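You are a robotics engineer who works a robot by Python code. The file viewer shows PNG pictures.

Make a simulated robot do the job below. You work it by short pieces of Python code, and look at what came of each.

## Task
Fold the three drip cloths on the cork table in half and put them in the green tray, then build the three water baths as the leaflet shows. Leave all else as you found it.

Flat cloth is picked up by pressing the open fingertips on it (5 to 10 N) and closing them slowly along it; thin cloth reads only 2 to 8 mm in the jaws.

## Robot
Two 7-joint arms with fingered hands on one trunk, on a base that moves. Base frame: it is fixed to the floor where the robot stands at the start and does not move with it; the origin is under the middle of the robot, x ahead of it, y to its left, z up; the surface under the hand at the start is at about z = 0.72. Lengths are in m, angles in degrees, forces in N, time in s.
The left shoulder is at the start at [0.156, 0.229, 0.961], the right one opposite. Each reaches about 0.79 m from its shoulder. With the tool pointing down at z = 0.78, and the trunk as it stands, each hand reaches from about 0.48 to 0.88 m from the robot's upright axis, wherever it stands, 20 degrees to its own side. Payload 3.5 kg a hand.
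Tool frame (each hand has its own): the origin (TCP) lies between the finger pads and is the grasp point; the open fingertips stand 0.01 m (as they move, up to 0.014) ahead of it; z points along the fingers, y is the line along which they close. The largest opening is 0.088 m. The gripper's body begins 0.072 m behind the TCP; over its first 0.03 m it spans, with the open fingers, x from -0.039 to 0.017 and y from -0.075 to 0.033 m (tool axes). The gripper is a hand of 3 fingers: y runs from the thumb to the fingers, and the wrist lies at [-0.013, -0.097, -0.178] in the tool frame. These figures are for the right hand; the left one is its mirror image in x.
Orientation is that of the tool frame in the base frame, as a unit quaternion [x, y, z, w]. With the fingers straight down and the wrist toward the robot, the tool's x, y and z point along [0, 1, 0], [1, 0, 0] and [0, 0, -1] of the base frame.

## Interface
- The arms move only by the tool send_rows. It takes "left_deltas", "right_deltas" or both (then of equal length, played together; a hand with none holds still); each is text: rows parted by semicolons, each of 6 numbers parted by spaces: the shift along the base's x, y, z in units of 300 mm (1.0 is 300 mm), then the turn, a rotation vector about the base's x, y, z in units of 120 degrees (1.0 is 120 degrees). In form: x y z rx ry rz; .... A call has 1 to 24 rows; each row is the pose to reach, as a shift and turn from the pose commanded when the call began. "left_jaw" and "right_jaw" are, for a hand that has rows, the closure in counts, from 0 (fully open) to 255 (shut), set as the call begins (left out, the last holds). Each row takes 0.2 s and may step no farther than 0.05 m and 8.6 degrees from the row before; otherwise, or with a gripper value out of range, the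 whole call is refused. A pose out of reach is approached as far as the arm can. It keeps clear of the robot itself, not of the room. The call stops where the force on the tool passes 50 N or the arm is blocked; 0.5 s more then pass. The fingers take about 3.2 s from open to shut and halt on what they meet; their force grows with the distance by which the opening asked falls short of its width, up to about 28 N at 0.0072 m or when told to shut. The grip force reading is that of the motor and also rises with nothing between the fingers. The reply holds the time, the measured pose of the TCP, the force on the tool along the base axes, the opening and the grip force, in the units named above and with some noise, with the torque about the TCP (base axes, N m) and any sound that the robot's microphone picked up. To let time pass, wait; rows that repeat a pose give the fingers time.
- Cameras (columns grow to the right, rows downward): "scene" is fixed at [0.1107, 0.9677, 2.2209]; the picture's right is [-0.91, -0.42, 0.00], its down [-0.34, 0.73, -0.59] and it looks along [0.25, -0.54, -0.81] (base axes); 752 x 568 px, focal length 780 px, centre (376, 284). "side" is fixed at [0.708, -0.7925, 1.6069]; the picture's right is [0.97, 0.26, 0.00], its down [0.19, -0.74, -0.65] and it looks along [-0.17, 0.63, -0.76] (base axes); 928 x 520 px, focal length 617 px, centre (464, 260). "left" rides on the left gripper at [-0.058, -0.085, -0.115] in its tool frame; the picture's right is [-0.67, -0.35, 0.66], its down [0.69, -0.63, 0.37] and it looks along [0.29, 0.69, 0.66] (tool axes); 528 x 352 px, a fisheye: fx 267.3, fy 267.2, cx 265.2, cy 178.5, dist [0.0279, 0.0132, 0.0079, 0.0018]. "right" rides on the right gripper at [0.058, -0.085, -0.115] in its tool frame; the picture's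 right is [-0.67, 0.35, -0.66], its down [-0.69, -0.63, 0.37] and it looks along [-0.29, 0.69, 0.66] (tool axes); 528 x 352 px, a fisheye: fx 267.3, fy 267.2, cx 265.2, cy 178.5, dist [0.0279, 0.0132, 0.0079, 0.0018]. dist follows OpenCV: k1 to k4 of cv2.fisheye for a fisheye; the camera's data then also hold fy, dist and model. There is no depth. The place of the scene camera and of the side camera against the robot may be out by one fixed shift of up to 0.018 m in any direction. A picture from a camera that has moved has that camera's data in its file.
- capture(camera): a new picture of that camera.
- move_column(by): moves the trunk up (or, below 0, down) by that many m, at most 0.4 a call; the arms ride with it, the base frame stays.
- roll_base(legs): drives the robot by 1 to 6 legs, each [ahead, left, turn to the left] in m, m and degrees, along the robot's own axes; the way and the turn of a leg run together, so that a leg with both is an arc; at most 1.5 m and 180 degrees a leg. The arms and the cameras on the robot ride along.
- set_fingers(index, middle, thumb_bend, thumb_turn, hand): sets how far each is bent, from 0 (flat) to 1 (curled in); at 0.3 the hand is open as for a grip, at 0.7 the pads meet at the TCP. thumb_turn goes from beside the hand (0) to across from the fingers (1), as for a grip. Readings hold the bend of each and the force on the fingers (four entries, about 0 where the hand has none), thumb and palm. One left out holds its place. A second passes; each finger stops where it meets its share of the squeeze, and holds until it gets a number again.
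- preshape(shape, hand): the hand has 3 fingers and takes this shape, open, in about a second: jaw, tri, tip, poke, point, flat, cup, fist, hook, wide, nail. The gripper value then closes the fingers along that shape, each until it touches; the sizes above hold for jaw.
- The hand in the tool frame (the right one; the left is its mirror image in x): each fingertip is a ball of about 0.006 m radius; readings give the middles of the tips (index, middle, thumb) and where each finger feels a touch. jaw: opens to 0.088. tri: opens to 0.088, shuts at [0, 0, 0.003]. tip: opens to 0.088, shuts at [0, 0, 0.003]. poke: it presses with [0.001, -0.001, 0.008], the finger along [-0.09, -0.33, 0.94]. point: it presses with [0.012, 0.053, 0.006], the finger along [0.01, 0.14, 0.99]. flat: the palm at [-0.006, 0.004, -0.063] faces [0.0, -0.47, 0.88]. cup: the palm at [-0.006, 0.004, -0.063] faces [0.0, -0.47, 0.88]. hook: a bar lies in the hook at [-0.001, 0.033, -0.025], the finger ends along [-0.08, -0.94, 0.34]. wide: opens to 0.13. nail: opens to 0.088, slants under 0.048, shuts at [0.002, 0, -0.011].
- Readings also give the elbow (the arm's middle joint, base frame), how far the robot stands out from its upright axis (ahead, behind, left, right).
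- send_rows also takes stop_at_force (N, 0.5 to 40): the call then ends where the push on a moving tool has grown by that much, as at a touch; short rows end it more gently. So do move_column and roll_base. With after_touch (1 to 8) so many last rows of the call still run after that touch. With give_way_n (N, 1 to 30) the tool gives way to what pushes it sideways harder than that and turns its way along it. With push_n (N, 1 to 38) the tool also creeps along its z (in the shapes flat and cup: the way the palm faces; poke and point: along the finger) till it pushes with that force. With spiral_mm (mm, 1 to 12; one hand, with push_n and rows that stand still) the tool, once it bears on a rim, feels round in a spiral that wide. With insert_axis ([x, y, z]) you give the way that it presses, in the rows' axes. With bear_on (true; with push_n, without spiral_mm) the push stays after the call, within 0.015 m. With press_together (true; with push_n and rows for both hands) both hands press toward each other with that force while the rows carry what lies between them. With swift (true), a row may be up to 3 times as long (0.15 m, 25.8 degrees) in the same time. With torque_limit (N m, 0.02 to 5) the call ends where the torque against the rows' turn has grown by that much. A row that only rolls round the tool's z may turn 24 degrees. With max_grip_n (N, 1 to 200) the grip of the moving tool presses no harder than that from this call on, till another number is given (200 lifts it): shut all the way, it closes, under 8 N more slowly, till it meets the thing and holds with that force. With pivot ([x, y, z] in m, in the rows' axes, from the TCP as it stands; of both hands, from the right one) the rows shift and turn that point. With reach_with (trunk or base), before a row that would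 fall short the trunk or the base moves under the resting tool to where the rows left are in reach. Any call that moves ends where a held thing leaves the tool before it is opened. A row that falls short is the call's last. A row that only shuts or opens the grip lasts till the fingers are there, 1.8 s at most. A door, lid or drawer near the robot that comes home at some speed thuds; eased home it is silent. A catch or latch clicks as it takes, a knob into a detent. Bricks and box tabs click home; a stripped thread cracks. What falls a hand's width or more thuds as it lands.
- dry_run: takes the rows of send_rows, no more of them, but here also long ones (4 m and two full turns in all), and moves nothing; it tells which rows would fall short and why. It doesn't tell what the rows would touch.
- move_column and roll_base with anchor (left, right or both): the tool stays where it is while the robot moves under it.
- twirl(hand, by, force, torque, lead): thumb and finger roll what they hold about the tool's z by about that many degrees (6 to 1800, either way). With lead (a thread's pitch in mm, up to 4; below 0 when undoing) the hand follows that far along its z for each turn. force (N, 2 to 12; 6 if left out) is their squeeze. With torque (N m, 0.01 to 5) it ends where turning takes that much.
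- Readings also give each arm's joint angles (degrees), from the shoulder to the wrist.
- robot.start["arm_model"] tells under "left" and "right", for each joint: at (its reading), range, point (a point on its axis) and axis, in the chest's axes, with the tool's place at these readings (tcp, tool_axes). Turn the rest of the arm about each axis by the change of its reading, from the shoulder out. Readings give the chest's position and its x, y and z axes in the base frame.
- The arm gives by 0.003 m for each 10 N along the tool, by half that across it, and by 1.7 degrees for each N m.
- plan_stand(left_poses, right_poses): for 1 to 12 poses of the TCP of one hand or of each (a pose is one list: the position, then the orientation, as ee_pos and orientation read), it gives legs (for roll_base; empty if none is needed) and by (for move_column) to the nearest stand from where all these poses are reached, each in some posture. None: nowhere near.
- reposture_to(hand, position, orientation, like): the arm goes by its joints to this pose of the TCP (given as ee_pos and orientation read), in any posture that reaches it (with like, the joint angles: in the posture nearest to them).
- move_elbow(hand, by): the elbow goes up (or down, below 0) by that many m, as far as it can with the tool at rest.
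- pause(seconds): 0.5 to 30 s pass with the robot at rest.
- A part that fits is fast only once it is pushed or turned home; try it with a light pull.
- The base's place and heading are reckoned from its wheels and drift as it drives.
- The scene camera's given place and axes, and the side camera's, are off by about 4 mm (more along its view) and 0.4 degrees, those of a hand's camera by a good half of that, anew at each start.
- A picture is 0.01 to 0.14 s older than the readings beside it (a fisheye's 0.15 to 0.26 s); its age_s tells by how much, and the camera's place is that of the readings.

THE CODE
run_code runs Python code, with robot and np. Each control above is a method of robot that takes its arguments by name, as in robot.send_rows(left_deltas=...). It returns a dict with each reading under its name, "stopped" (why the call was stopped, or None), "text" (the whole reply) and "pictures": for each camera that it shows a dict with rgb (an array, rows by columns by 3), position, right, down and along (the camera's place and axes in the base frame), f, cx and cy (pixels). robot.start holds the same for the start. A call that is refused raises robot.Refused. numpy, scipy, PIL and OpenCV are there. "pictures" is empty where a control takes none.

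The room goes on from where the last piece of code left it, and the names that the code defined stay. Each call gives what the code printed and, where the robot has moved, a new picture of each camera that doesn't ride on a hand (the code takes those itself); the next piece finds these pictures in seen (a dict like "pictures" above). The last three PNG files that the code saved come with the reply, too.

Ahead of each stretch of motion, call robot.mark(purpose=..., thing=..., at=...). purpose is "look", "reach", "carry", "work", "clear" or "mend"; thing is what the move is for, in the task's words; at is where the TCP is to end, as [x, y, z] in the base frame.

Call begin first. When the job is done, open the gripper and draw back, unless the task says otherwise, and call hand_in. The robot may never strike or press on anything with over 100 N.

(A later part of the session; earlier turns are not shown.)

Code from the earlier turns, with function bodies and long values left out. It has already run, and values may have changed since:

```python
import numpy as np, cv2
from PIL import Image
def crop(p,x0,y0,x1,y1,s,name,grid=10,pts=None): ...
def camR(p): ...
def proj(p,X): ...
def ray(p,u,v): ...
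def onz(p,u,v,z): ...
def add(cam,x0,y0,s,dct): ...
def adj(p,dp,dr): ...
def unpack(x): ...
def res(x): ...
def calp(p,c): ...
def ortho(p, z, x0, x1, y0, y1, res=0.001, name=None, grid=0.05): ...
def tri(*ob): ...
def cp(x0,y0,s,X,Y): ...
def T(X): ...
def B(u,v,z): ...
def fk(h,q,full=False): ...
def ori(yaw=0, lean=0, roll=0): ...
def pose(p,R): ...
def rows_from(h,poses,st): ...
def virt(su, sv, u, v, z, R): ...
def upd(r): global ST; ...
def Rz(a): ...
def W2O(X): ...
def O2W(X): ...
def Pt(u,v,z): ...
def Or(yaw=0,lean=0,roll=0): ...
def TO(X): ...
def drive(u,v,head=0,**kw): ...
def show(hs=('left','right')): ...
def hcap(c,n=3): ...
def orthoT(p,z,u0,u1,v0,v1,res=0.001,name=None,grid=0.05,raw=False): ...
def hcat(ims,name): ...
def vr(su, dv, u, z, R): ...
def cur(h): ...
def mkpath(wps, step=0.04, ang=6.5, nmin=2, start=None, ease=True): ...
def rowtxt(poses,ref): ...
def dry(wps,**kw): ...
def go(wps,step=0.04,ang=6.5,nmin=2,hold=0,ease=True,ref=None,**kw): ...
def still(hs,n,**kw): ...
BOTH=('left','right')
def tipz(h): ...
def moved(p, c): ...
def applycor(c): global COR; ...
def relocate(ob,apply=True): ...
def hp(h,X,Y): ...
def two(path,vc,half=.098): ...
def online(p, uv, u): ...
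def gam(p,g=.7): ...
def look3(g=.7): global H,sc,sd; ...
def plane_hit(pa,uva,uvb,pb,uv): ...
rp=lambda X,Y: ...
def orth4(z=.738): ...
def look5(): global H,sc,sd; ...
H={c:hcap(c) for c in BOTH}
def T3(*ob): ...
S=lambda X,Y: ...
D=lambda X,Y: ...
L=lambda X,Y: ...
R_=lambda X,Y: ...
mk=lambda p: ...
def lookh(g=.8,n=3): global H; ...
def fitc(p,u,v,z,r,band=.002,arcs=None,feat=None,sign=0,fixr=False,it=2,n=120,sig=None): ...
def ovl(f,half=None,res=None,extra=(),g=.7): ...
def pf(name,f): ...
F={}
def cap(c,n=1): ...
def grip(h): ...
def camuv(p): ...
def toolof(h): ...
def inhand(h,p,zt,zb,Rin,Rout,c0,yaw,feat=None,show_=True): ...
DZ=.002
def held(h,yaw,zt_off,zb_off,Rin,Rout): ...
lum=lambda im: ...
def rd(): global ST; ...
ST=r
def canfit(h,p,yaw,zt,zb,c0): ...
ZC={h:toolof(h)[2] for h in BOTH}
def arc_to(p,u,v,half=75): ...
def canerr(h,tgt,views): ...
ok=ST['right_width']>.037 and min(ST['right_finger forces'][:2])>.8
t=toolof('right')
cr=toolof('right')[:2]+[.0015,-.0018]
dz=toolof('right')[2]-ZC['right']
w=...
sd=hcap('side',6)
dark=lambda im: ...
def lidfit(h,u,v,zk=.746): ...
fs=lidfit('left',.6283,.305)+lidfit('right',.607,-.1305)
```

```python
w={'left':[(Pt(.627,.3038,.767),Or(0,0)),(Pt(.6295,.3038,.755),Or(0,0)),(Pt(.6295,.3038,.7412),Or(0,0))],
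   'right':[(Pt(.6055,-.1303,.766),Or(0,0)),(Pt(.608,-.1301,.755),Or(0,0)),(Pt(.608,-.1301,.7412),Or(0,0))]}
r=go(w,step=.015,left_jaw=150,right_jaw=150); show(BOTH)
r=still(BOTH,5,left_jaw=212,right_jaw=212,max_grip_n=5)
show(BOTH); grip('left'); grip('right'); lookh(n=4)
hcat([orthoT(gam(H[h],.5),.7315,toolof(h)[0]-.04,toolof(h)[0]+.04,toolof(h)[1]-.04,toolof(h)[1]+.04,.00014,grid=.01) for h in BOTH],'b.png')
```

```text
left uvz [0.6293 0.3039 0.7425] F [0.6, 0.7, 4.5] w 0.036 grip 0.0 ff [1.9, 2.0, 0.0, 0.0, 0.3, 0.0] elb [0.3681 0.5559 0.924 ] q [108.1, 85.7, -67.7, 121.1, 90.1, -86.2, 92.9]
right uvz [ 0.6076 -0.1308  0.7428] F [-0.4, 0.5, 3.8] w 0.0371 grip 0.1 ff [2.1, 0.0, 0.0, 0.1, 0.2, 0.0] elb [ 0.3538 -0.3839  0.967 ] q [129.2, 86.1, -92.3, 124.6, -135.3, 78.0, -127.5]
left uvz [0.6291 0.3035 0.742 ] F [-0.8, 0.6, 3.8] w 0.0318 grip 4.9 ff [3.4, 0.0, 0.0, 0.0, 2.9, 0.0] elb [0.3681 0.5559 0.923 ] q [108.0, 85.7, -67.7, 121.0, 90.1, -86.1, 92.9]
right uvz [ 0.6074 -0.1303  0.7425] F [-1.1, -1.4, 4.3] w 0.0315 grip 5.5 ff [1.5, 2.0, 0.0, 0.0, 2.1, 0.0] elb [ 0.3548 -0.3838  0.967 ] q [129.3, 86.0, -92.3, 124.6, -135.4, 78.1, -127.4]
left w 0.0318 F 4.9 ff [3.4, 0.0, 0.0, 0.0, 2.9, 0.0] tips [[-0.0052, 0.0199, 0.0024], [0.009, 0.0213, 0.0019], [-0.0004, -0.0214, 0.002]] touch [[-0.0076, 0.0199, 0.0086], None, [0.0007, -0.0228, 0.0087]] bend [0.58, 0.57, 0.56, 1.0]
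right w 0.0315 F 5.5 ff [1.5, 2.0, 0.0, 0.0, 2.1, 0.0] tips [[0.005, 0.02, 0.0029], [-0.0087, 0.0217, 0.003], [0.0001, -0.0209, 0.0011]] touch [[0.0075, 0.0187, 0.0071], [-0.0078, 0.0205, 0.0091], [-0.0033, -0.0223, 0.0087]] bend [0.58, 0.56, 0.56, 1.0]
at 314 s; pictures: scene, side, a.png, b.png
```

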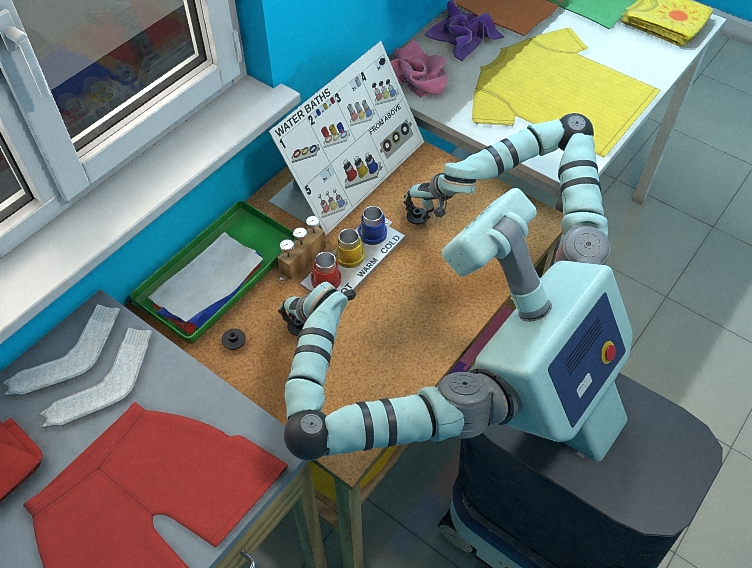

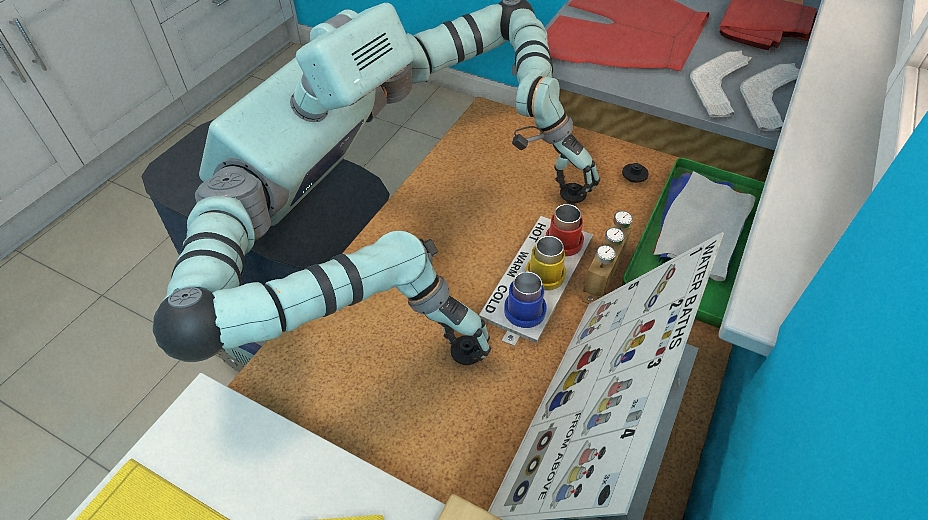

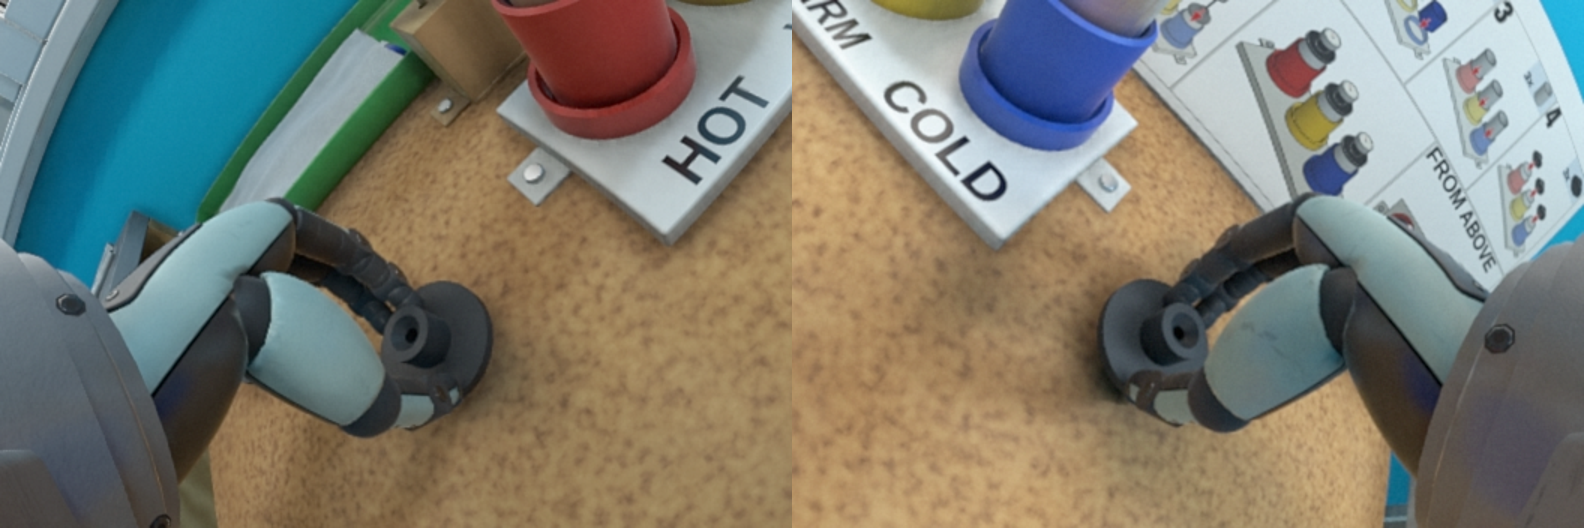

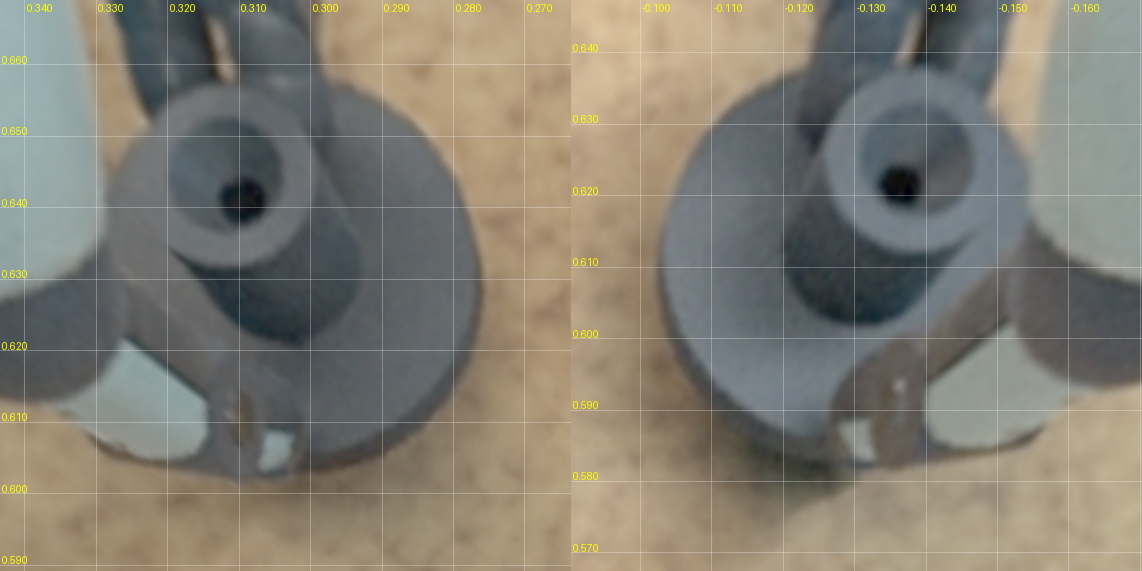

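```python
w={'left':[(Pt(.6295,.3035,.7452),Or(0,0))],'right':[(Pt(.608,-.1301,.7455),Or(0,0))]}
r=go(w,nmin=1)
r=still(BOTH,5,left_jaw=215,right_jaw=215,max_grip_n=5)
show(BOTH); grip('left'); grip('right'); lookh(n=4)
hcat([orthoT(gam(H[h],.5),.7335,toolof(h)[0]-.04,toolof(h)[0]+.04,toolof(h)[1]-.04,toolof(h)[1]+.04,.00014,grid=.01) for h in BOTH],'b.png')
```

```text
STOPPED: stopped in row 2 (right hand): the held thing left the tool; the commanded pose is now the measured one
left uvz [0.6296 0.3038 0.7438] F [0.0, 0.5, -1.3] w 0.029 grip 5.4 ff [3.2, 0.1, 0.0, 0.0, 3.1, 0.0] elb [0.3682 0.555  0.925 ] q [108.6, 85.6, -67.6, 120.5, 91.6, -86.8, 92.4]
right uvz [ 0.6087 -0.1292  0.7446] F [-1.1, -1.1, 1.7] w 0.0171 grip 4.4 ff [1.8, 1.3, 0.0, 0.1, 3.3, 0.0] elb [ 0.3556 -0.3827  0.9679] q [129.6, 85.9, -92.1, 124.4, -135.1, 78.4, -127.8]
left w 0.029 F 5.4 ff [3.2, 0.1, 0.0, 0.0, 3.1, 0.0] tips [[-0.0052, 0.0199, 0.0024], [0.0096, 0.0191, 0.0019], [0.0002, -0.0186, 0.0018]] touch [[-0.0035, 0.0152, 0.0023], None, [-0.0014, -0.0212, 0.0087]] bend [0.58, 0.59, 0.57, 1.0]
right w 0.0171 F 4.4 ff [1.8, 1.3, 0.0, 0.1, 3.3, 0.0] tips [[0.0055, 0.0136, 0.0026], [-0.0093, 0.0155, 0.0035], [-0.0002, -0.014, 0.0021]] touch [[0.0025, 0.0098, 0.0034], [-0.007, 0.0107, 0.0034], [-0.0014, -0.0091, 0.0017]] bend [0.62, 0.62, 0.62, 1.0]
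at 317 s; pictures: scene, side, a.png, b.png
```

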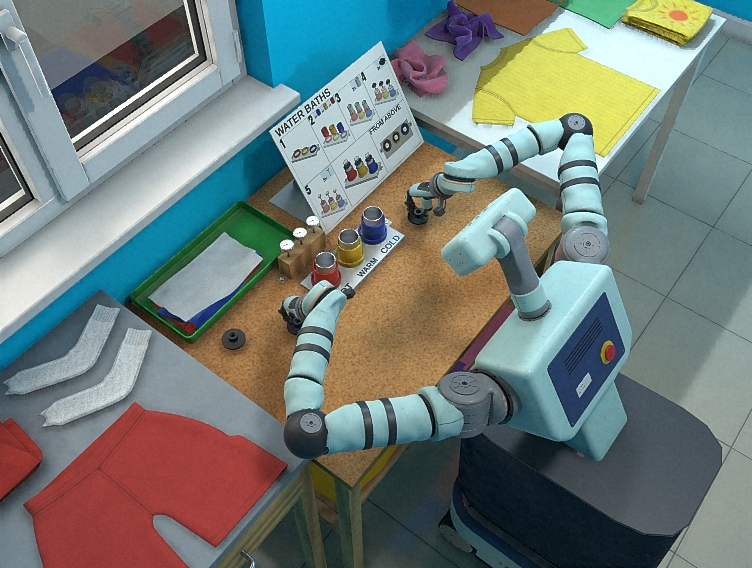

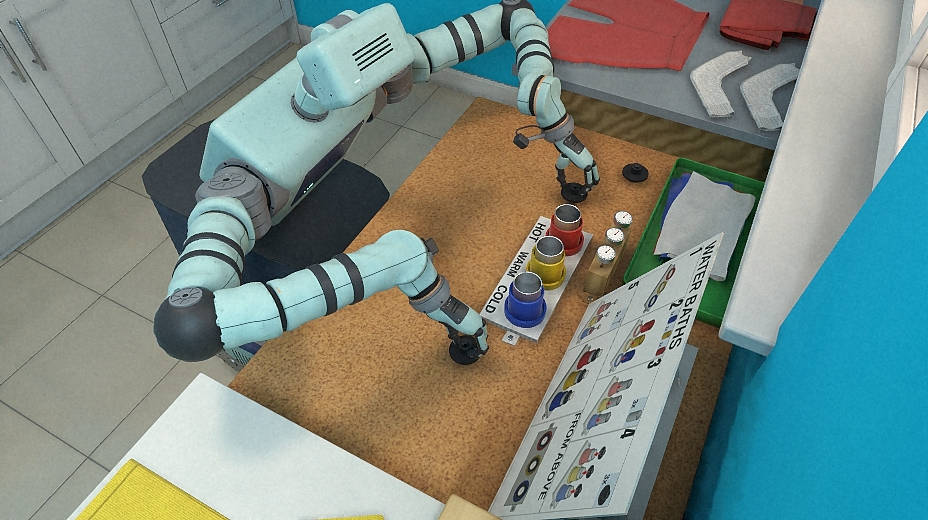

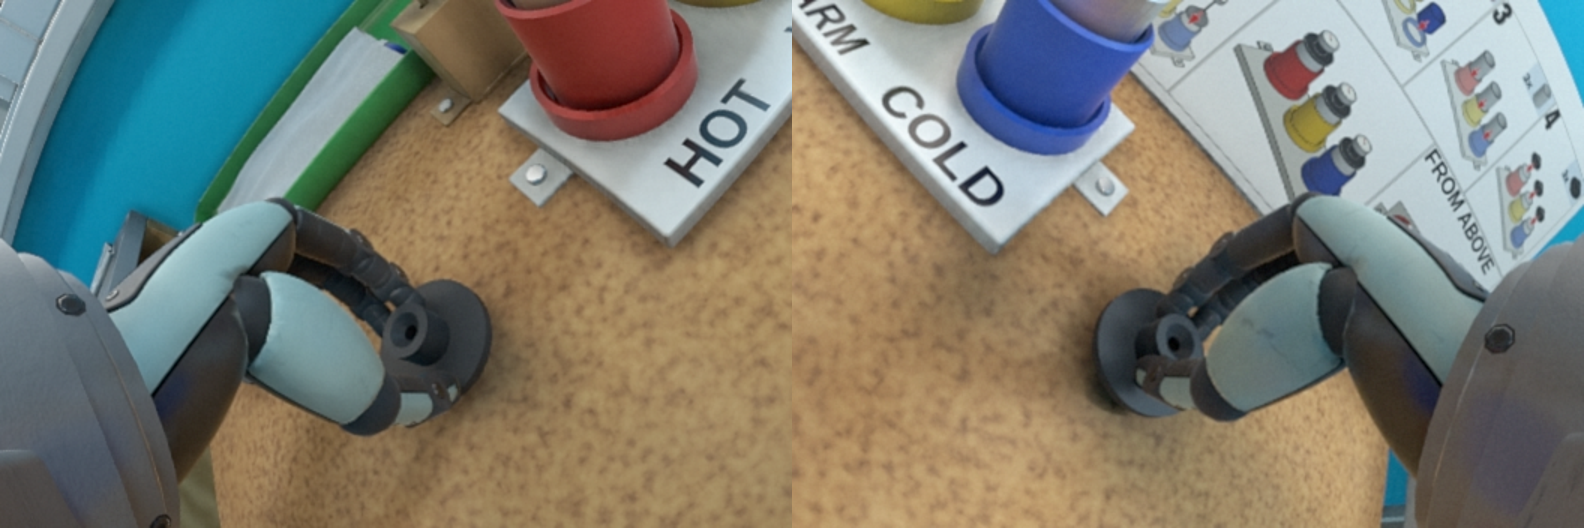

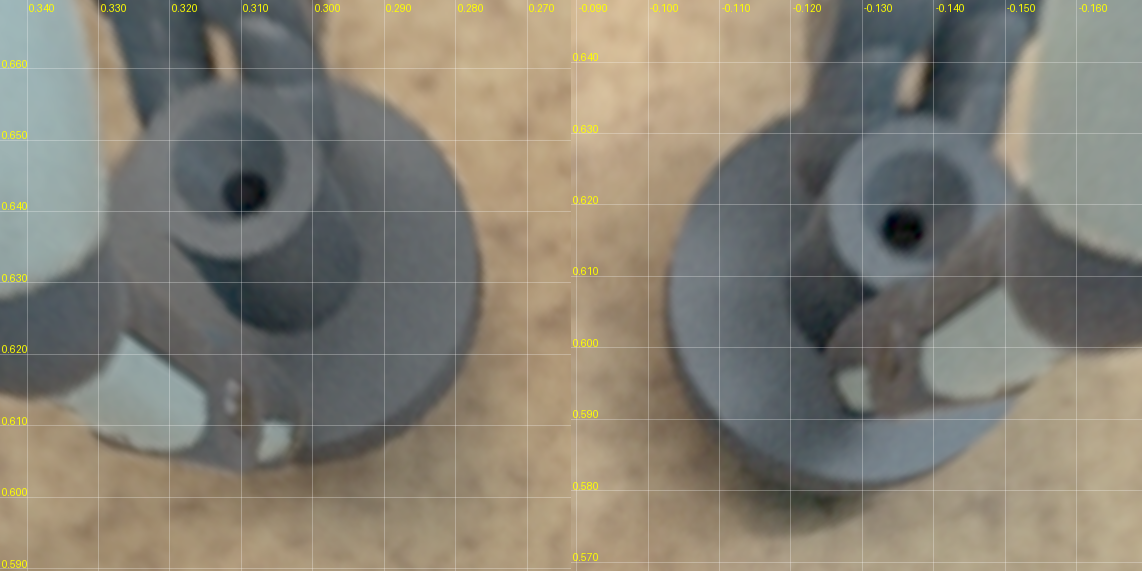

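```python
robot.mark(purpose='mend',thing='lid',at=[float(x) for x in Pt(.630,.3037,.7462)])
r=go({'left':[(Pt(.630,.3037,.7462),Or(0,0))]},nmin=2,left_jaw=150)
r=still(['left'],5,left_jaw=215,max_grip_n=5)
show(BOTH); grip('left'); grip('right'); lookh(n=4)
def lidhand(h,zd):
    t=toolof(h); s=1 if h=='left' else -1
    a=fitc(H[h],t[0],t[1],zd,.0265,band=.003,it=3,arcs=[(-110,-25) if s>0 else (25,110)],fixr=True,n=180,feat=lambda im: im[...,0]-im[...,2],sign=1)
    b=fitc(H[h],a['u'],a['v'],zd+.0145,.0071,band=.0015,it=3,n=60,feat=dark,sign=1,sig=2,fixr=True)
    pf(h+' disc',a); pf(h+' funnel',b); return a,b
fs=lidhand('left',.7345)+lidhand('right',.7345)
hcat([ovl(f,half=.032 if f['r']>.02 else .014,g=.5) for f in fs],'b.png')
```

```text
left uvz [0.63   0.3042 0.7456] F [0.0, -0.2, -0.4] w 0.0168 grip 5.0 ff [3.6, 0.2, 0.1, 0.0, 3.9, 0.0] elb [0.3682 0.555  0.925 ] q [108.8, 85.7, -67.5, 120.4, 91.9, -87.0, 92.2]
right uvz [ 0.6083 -0.129   0.7445] F [-1.0, -1.4, 2.8] w 0.0161 grip 5.4 ff [2.5, 1.7, 0.0, 0.1, 3.8, 0.1] elb [ 0.3556 -0.3827  0.9679] q [129.6, 85.9, -92.1, 124.5, -135.1, 78.5, -127.7]
left w 0.0168 F 5.0 ff [3.6, 0.2, 0.1, 0.0, 3.9, 0.0] tips [[-0.0049, 0.0123, 0.0034], [0.0085, 0.0113, 0.0017], [0.0001, -0.0161, 0.0021]] touch [[-0.0042, 0.009, 0.0036], None, [-0.0013, -0.0121, 0.0017]] bend [0.63, 0.66, 0.6, 1.0]
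right w 0.0161 F 5.4 ff [2.5, 1.7, 0.0, 0.1, 3.8, 0.1] tips [[0.0055, 0.0136, 0.0026], [-0.0097, 0.015, 0.0036], [-0.0002, -0.014, 0.0021]] touch [[0.0044, 0.0103, 0.0041], [-0.0068, 0.0109, 0.0022], [0.0004, -0.0091, 0.0024]] bend [0.63, 0.62, 0.63, 1.0]
left disc u 0.6251 v 0.3021 z 0.7345 D 0.0530 inl 33/43
left funnel u 0.6259 v 0.3024 z 0.7490 D 0.0142 inl 52/60
right disc u 0.6068 v -0.1288 z 0.7345 D 0.0530 inl 40/43
right funnel u 0.6079 v -0.1297 z 0.7490 D 0.0142 inl 36/60
at 320 s; pictures: scene, side, a.png, b.png
```

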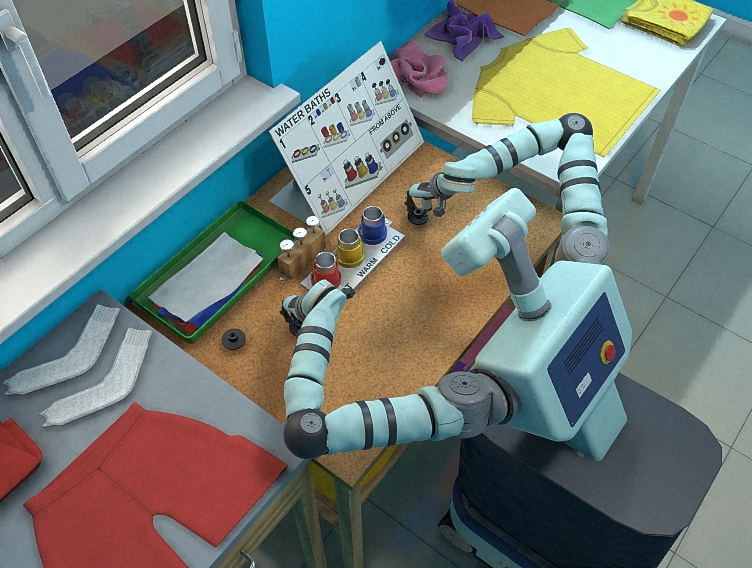

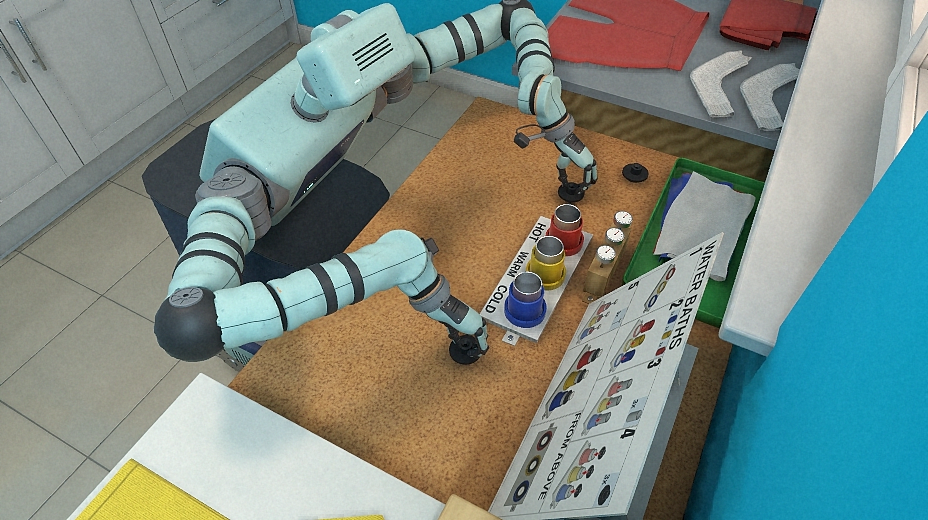

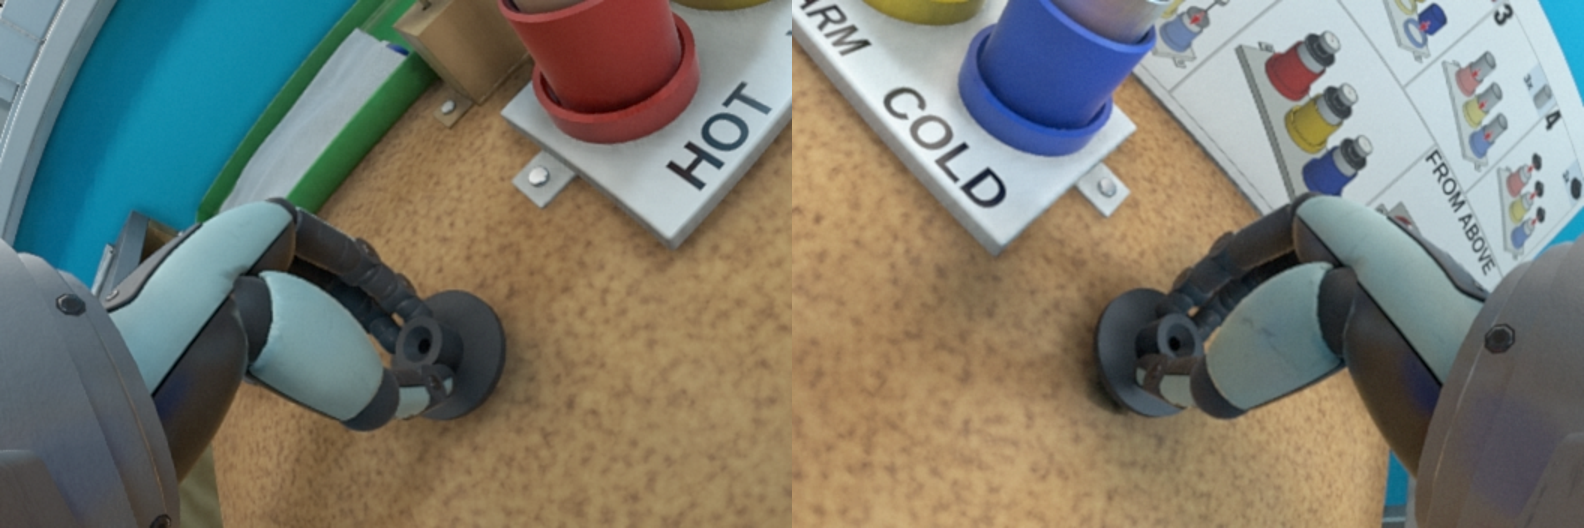

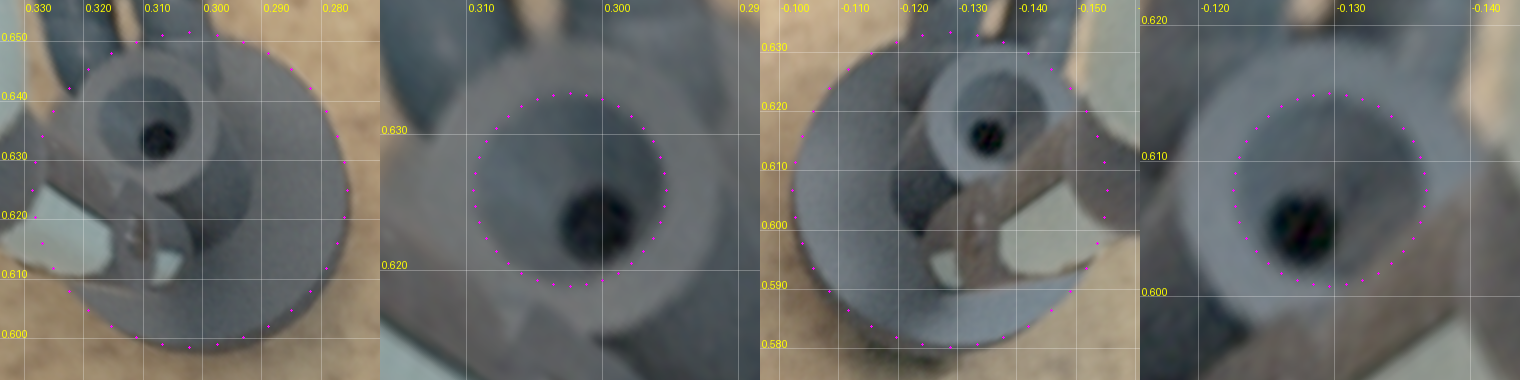

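```python
ZL={h:toolof(h)[2] for h in BOTH}
robot.mark(purpose='carry',thing='lids',at=[float(x) for x in Pt(.666,.169,.82)])
w={'left':[(Pt(.630,.304,.765),Or(0,0)),(Pt(.638,.275,.825),Or(0,0)),(Pt(.657,.205,.848),Or(0,0)),(Pt(.665,.173,.846),Or(0,0)),(Pt(.6665,.169,.839),Or(0,0))],
   'right':[(Pt(.6083,-.129,.764),Or(0,0)),(Pt(.618,-.11,.824),Or(0,0)),(Pt(.648,-.045,.847),Or(0,0)),(Pt(.662,-.016,.845),Or(0,0)),(Pt(.664,-.0126,.838),Or(0,0))]}
if dry(w): r=go(w,step=.025)
show(BOTH); grip('left'); grip('right'); lookh(.6,n=5); sd=hcap('side',8)
hcat([crop(gam(H['right'],.55),0,0,130,130,5,'t1.png'),crop(gam(H['left'],.55),400,0,528,130,5,'t2.png')],'b.png')
crop(gam(sd,.7),495,180,605,315,7,'c.png')
hcat([Image.fromarray(gam(H[c],.6)['rgb']).resize((792,528),Image.BICUBIC) for c in BOTH],'a.png')
Image.open('b.png').save('b.png')
```

```text
dry 7 rows: every row is in reach
left uvz [0.6669 0.1684 0.8394] F [0.0, 0.8, -1.1] w 0.0168 grip 5.3 ff [3.6, 0.1, 0.0, 0.1, 3.7, 0.0] elb [0.4529 0.4407 0.964 ] q [128.2, 60.1, -69.8, 101.0, 104.9, -106.1, 103.9]
right uvz [ 0.6644 -0.0129  0.8375] F [-2.1, -0.4, 2.1] w 0.0161 grip 4.7 ff [2.4, 1.2, 0.0, 0.1, 3.7, 0.0] elb [ 0.4266 -0.2786  1.009 ] q [140.8, 61.8, -87.7, 101.0, -128.5, 91.4, -135.2]
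left w 0.0168 F 5.3 ff [3.6, 0.1, 0.0, 0.1, 3.7, 0.0] tips [[-0.0049, 0.0123, 0.0034], [0.0085, 0.0113, 0.0017], [0.0001, -0.0161, 0.0021]] touch [[-0.0045, 0.0085, 0.003], None, [-0.0006, -0.0131, 0.0017]] bend [0.63, 0.66, 0.6, 1.0]
right w 0.0161 F 4.7 ff [2.4, 1.2, 0.0, 0.1, 3.7, 0.0] tips [[0.0055, 0.0136, 0.0026], [-0.0085, 0.0149, 0.0027], [-0.0002, -0.014, 0.0021]] touch [[0.0033, 0.0094, 0.0028], [-0.0075, 0.0107, 0.0024], [-0.0004, -0.0087, 0.0018]] bend [0.63, 0.62, 0.63, 1.0]
at 322 s; pictures: scene, side, c.png, a.png, b.png
```

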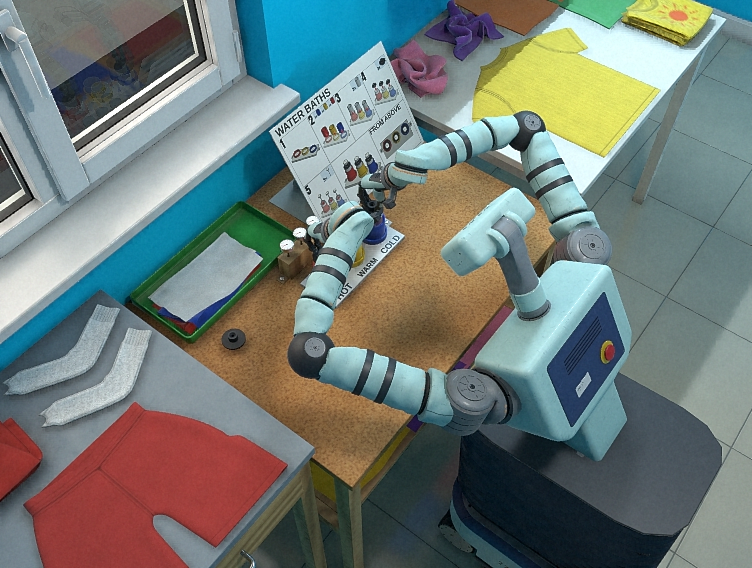

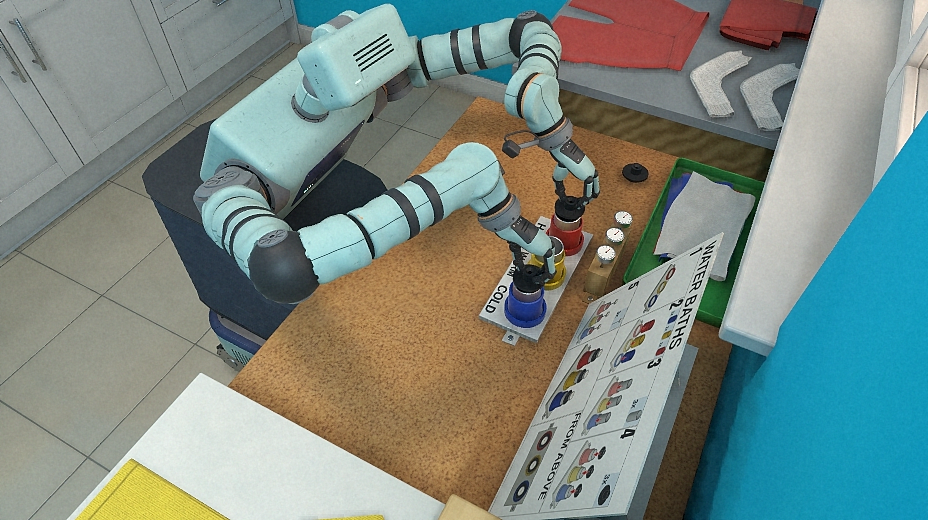

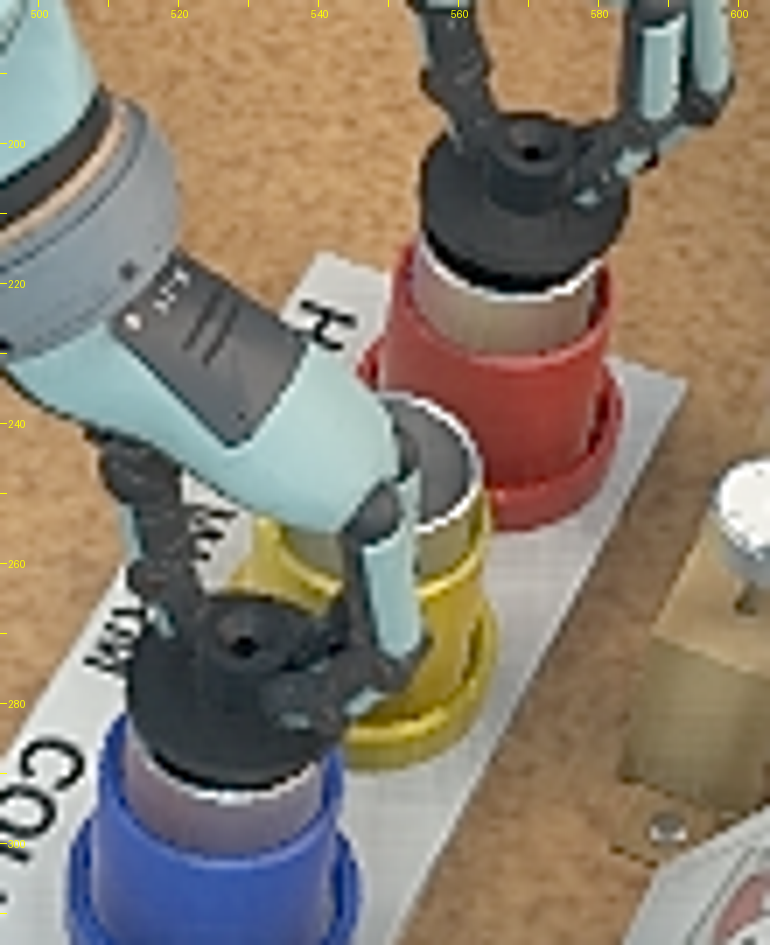

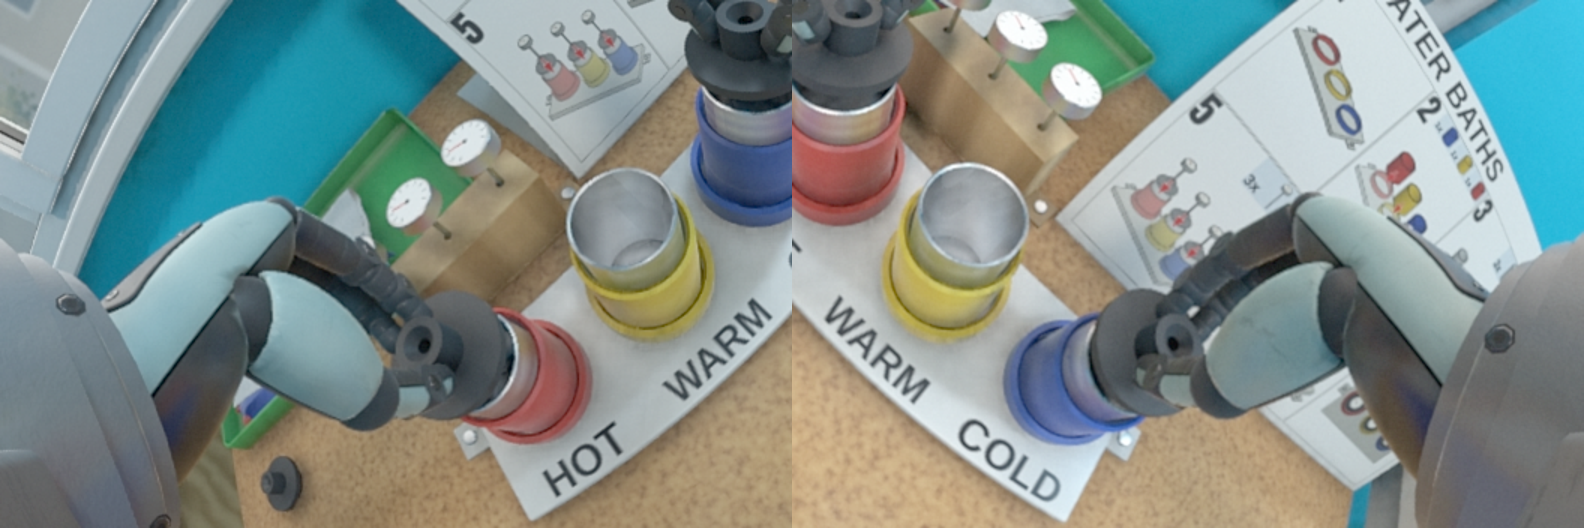

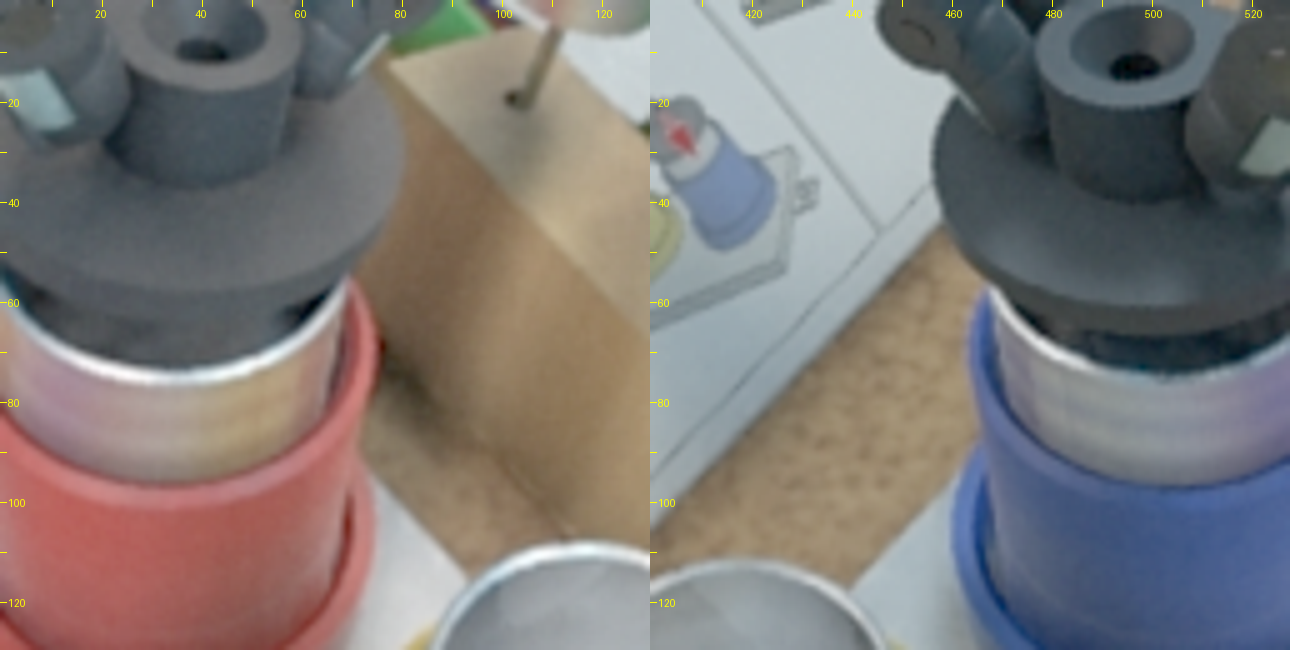

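```python
def solve_rel(obs):
    # obs: (camera pos uvz, feature centre uv at plane z, z, target centre uv) -> offset and true height
    A=[];b=[]
    for c,f,z,t in obs:
        s=(np.array(f)-c[:2])/(z-c[2])
        A+=[[1,0,-s[0]],[0,1,-s[1]]]; b+=list(np.array(f)-t)
    x,res,_,_=np.linalg.lstsq(np.array(A),np.array(b),rcond=None); print('  off',x[:2].round(4),'dz',round(x[2],4),'res',(np.array(A)@x-b).round(4)); return x
def liderr(h,tgt,views):
    t=toolof(h); zk=.7475+t[2]-ZL[h]; obs=[]; out=[]
    for nm,p,dz in views:
        try:
            ar=arc_to(p,*tgt,65)
            fc=fitc(p,tgt[0],tgt[1],.8048+dz,.023,band=.002,it=3,arcs=ar,fixr=True,n=180,feat=lum,sign=2)
            if nm=='side':
                fk_=fitc(p,tgt[0],tgt[1],zk-.0145+dz,.026,band=.003,it=3,arcs=[(130,215),(-40,20)],fixr=True,n=180,feat=lambda im: im.max(2),sign=1); z=zk-.0145+dz
            else:
                fk_=fitc(p,tgt[0],tgt[1],zk+dz,.007,band=.003,it=4,n=60,feat=dark,sign=1,sig=2,fixr=True); z=zk+dz
            print(h,nm,'lid %.4f %.4f (%d/%d) can %.4f %.4f (%d/%d)'%(fk_['u'],fk_['v'],fk_['inl'],fk_['n'],fc['u'],fc['v'],fc['inl'],fc['n']))
            obs.append((camuv(p),(fk_['u'],fk_['v']),z,np.array([fc['u'],fc['v']]))); out+=[ovl(fk_,half=.034 if nm=='side' else .016,res=(.034 if nm=='side' else .016)/130,g=.5),ovl(fc,half=.034,res=.034/130)]
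        except Exception as e: print(h,nm,e)
    solve_rel(obs); return out
hcat(liderr('left',(.6625,.1676),[('own',H['left'],DZ),('cross',H['right'],DZ),('side',sd,0)]),'b.png')
hcat(liderr('right',(.6629,-.0124),[('own',H['right'],DZ),('cross',H['left'],DZ),('side',sd,0)]),'c.png')
```

```text
left own lid 0.6626 0.1662 (50/60) can 0.6637 0.1659 (60/65)
left cross lid 0.6638 0.1639 (36/60) can 0.6647 0.1660 (58/65)
left side lid 0.6643 0.1674 (16/74) can 0.6624 0.1675 (54/65)
  off [0.0012 0.0019] dz -0.0029 res [ 0.0002  0.0001 -0.0002  0.0009  0.     -0.0009]
right own lid 0.6631 -0.0129 (41/60) can 0.6629 -0.0137 (24/65)
right cross lid 0.6620 -0.0097 (45/60) can 0.6630 -0.0133 (39/65)
right side lid 0.6628 -0.0112 (12/74) can 0.6628 -0.0125 (49/65)
  off [-0.      0.0017] dz -0.0008 res [-0.0007  0.0013  0.0005 -0.0011  0.0002 -0.0003]
at 322 s; pictures: b.png, c.png
```

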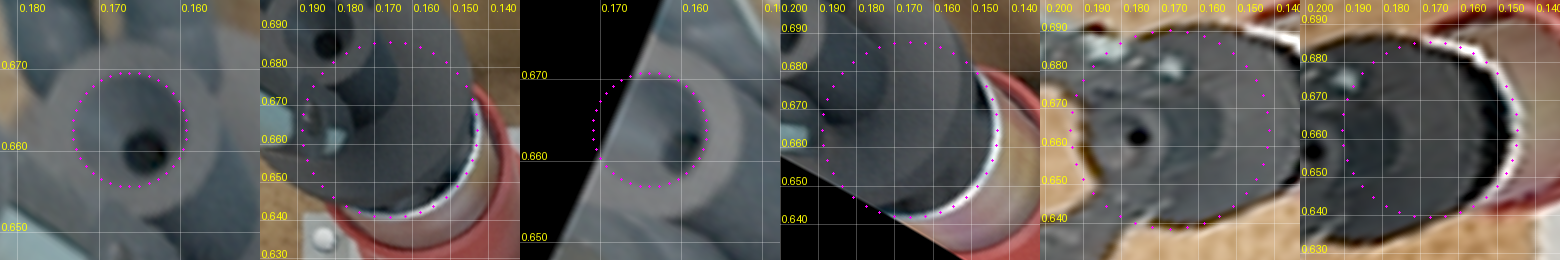

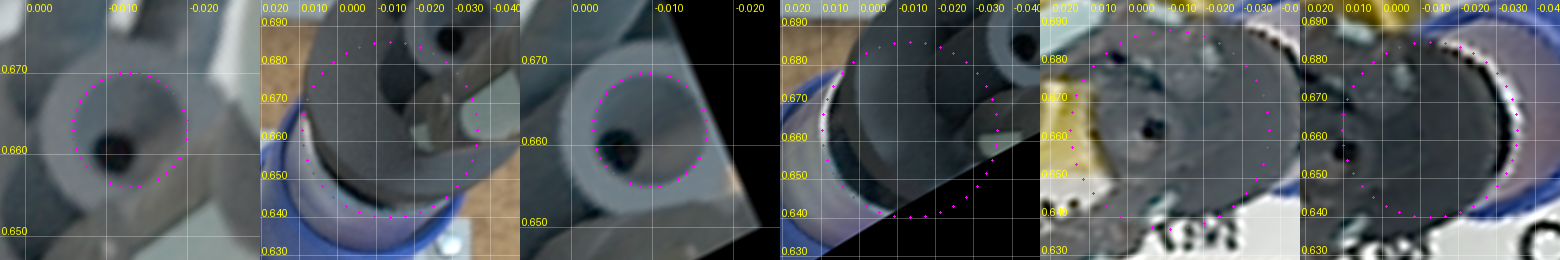

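```python
cl=toolof('left')[:2]+[-.001,-.0012]; cr=toolof('right')[:2]+[-.0005,-.0014]
w={'left':[(Pt(*cl,.836),Or(0,0)),(Pt(*cl,.8175),Or(0,0))],'right':[(Pt(*cr,.8347),Or(0,0)),(Pt(*cr,.8164),Or(0,0))]}
r=go(w,step=.004,stop_at_force=5)
show(BOTH); grip('left'); grip('right'); print({h:toolof(h)[2]-ZL[h] for h in BOTH})
lookh(.6,n=4); sd=hcap('side',8)
hcat([crop(gam(H['right'],.55),0,0,130,130,5,'t1.png'),crop(gam(H['left'],.55),400,0,528,130,5,'t2.png')],'b.png')
crop(gam(sd,.7),495,180,605,315,7,'c.png'); Image.open('a.png').save('a.png'); Image.open('b.png').save('b.png')
```

```text
STOPPED: stopped in row 5 (right hand): the force on the tool changed by as much as was asked; the commanded pose now lies on the row's line, as far along as the tool got
left uvz [0.6655 0.1667 0.828 ] F [0.5, 1.0, -0.9] w 0.0168 grip 4.6 ff [3.6, 0.1, 0.0, 0.0, 3.7, 0.1] elb [0.4548 0.441  0.959 ] q [127.0, 59.9, -70.2, 102.0, 103.3, -105.2, 104.6]
right uvz [ 0.6633 -0.0137  0.8301] F [-0.9, -0.6, 4.6] w 0.0161 grip 4.5 ff [3.3, 5.5, 0.1, 0.0, 4.0, 0.1] elb [ 0.4272 -0.2816  1.005 ] q [139.8, 62.1, -87.6, 101.7, -128.8, 90.6, -134.4]
left w 0.0168 F 4.6 ff [3.6, 0.1, 0.0, 0.0, 3.7, 0.1] tips [[-0.0049, 0.0123, 0.0034], [0.0085, 0.0113, 0.0017], [0.0001, -0.0161, 0.0021]] touch [[-0.0034, 0.0085, 0.0032], None, [-0.0011, -0.0122, 0.002]] bend [0.63, 0.66, 0.6, 1.0]
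right w 0.0161 F 4.5 ff [3.3, 5.5, 0.1, 0.0, 4.0, 0.1] tips [[0.0055, 0.0136, 0.0026], [-0.0089, 0.0136, 0.0027], [0.0008, -0.0144, 0.0036]] touch [[0.0033, 0.0107, 0.0033], [-0.0082, 0.0123, 0.0069], [0.0003, -0.0094, 0.0021]] bend [0.62, 0.63, 0.63, 1.0]
{'left': np.float64(0.08239999999999992), 'right': np.float64(0.0855999999999999)}
at 324 s; pictures: scene, side, c.png, a.png, b.png
```

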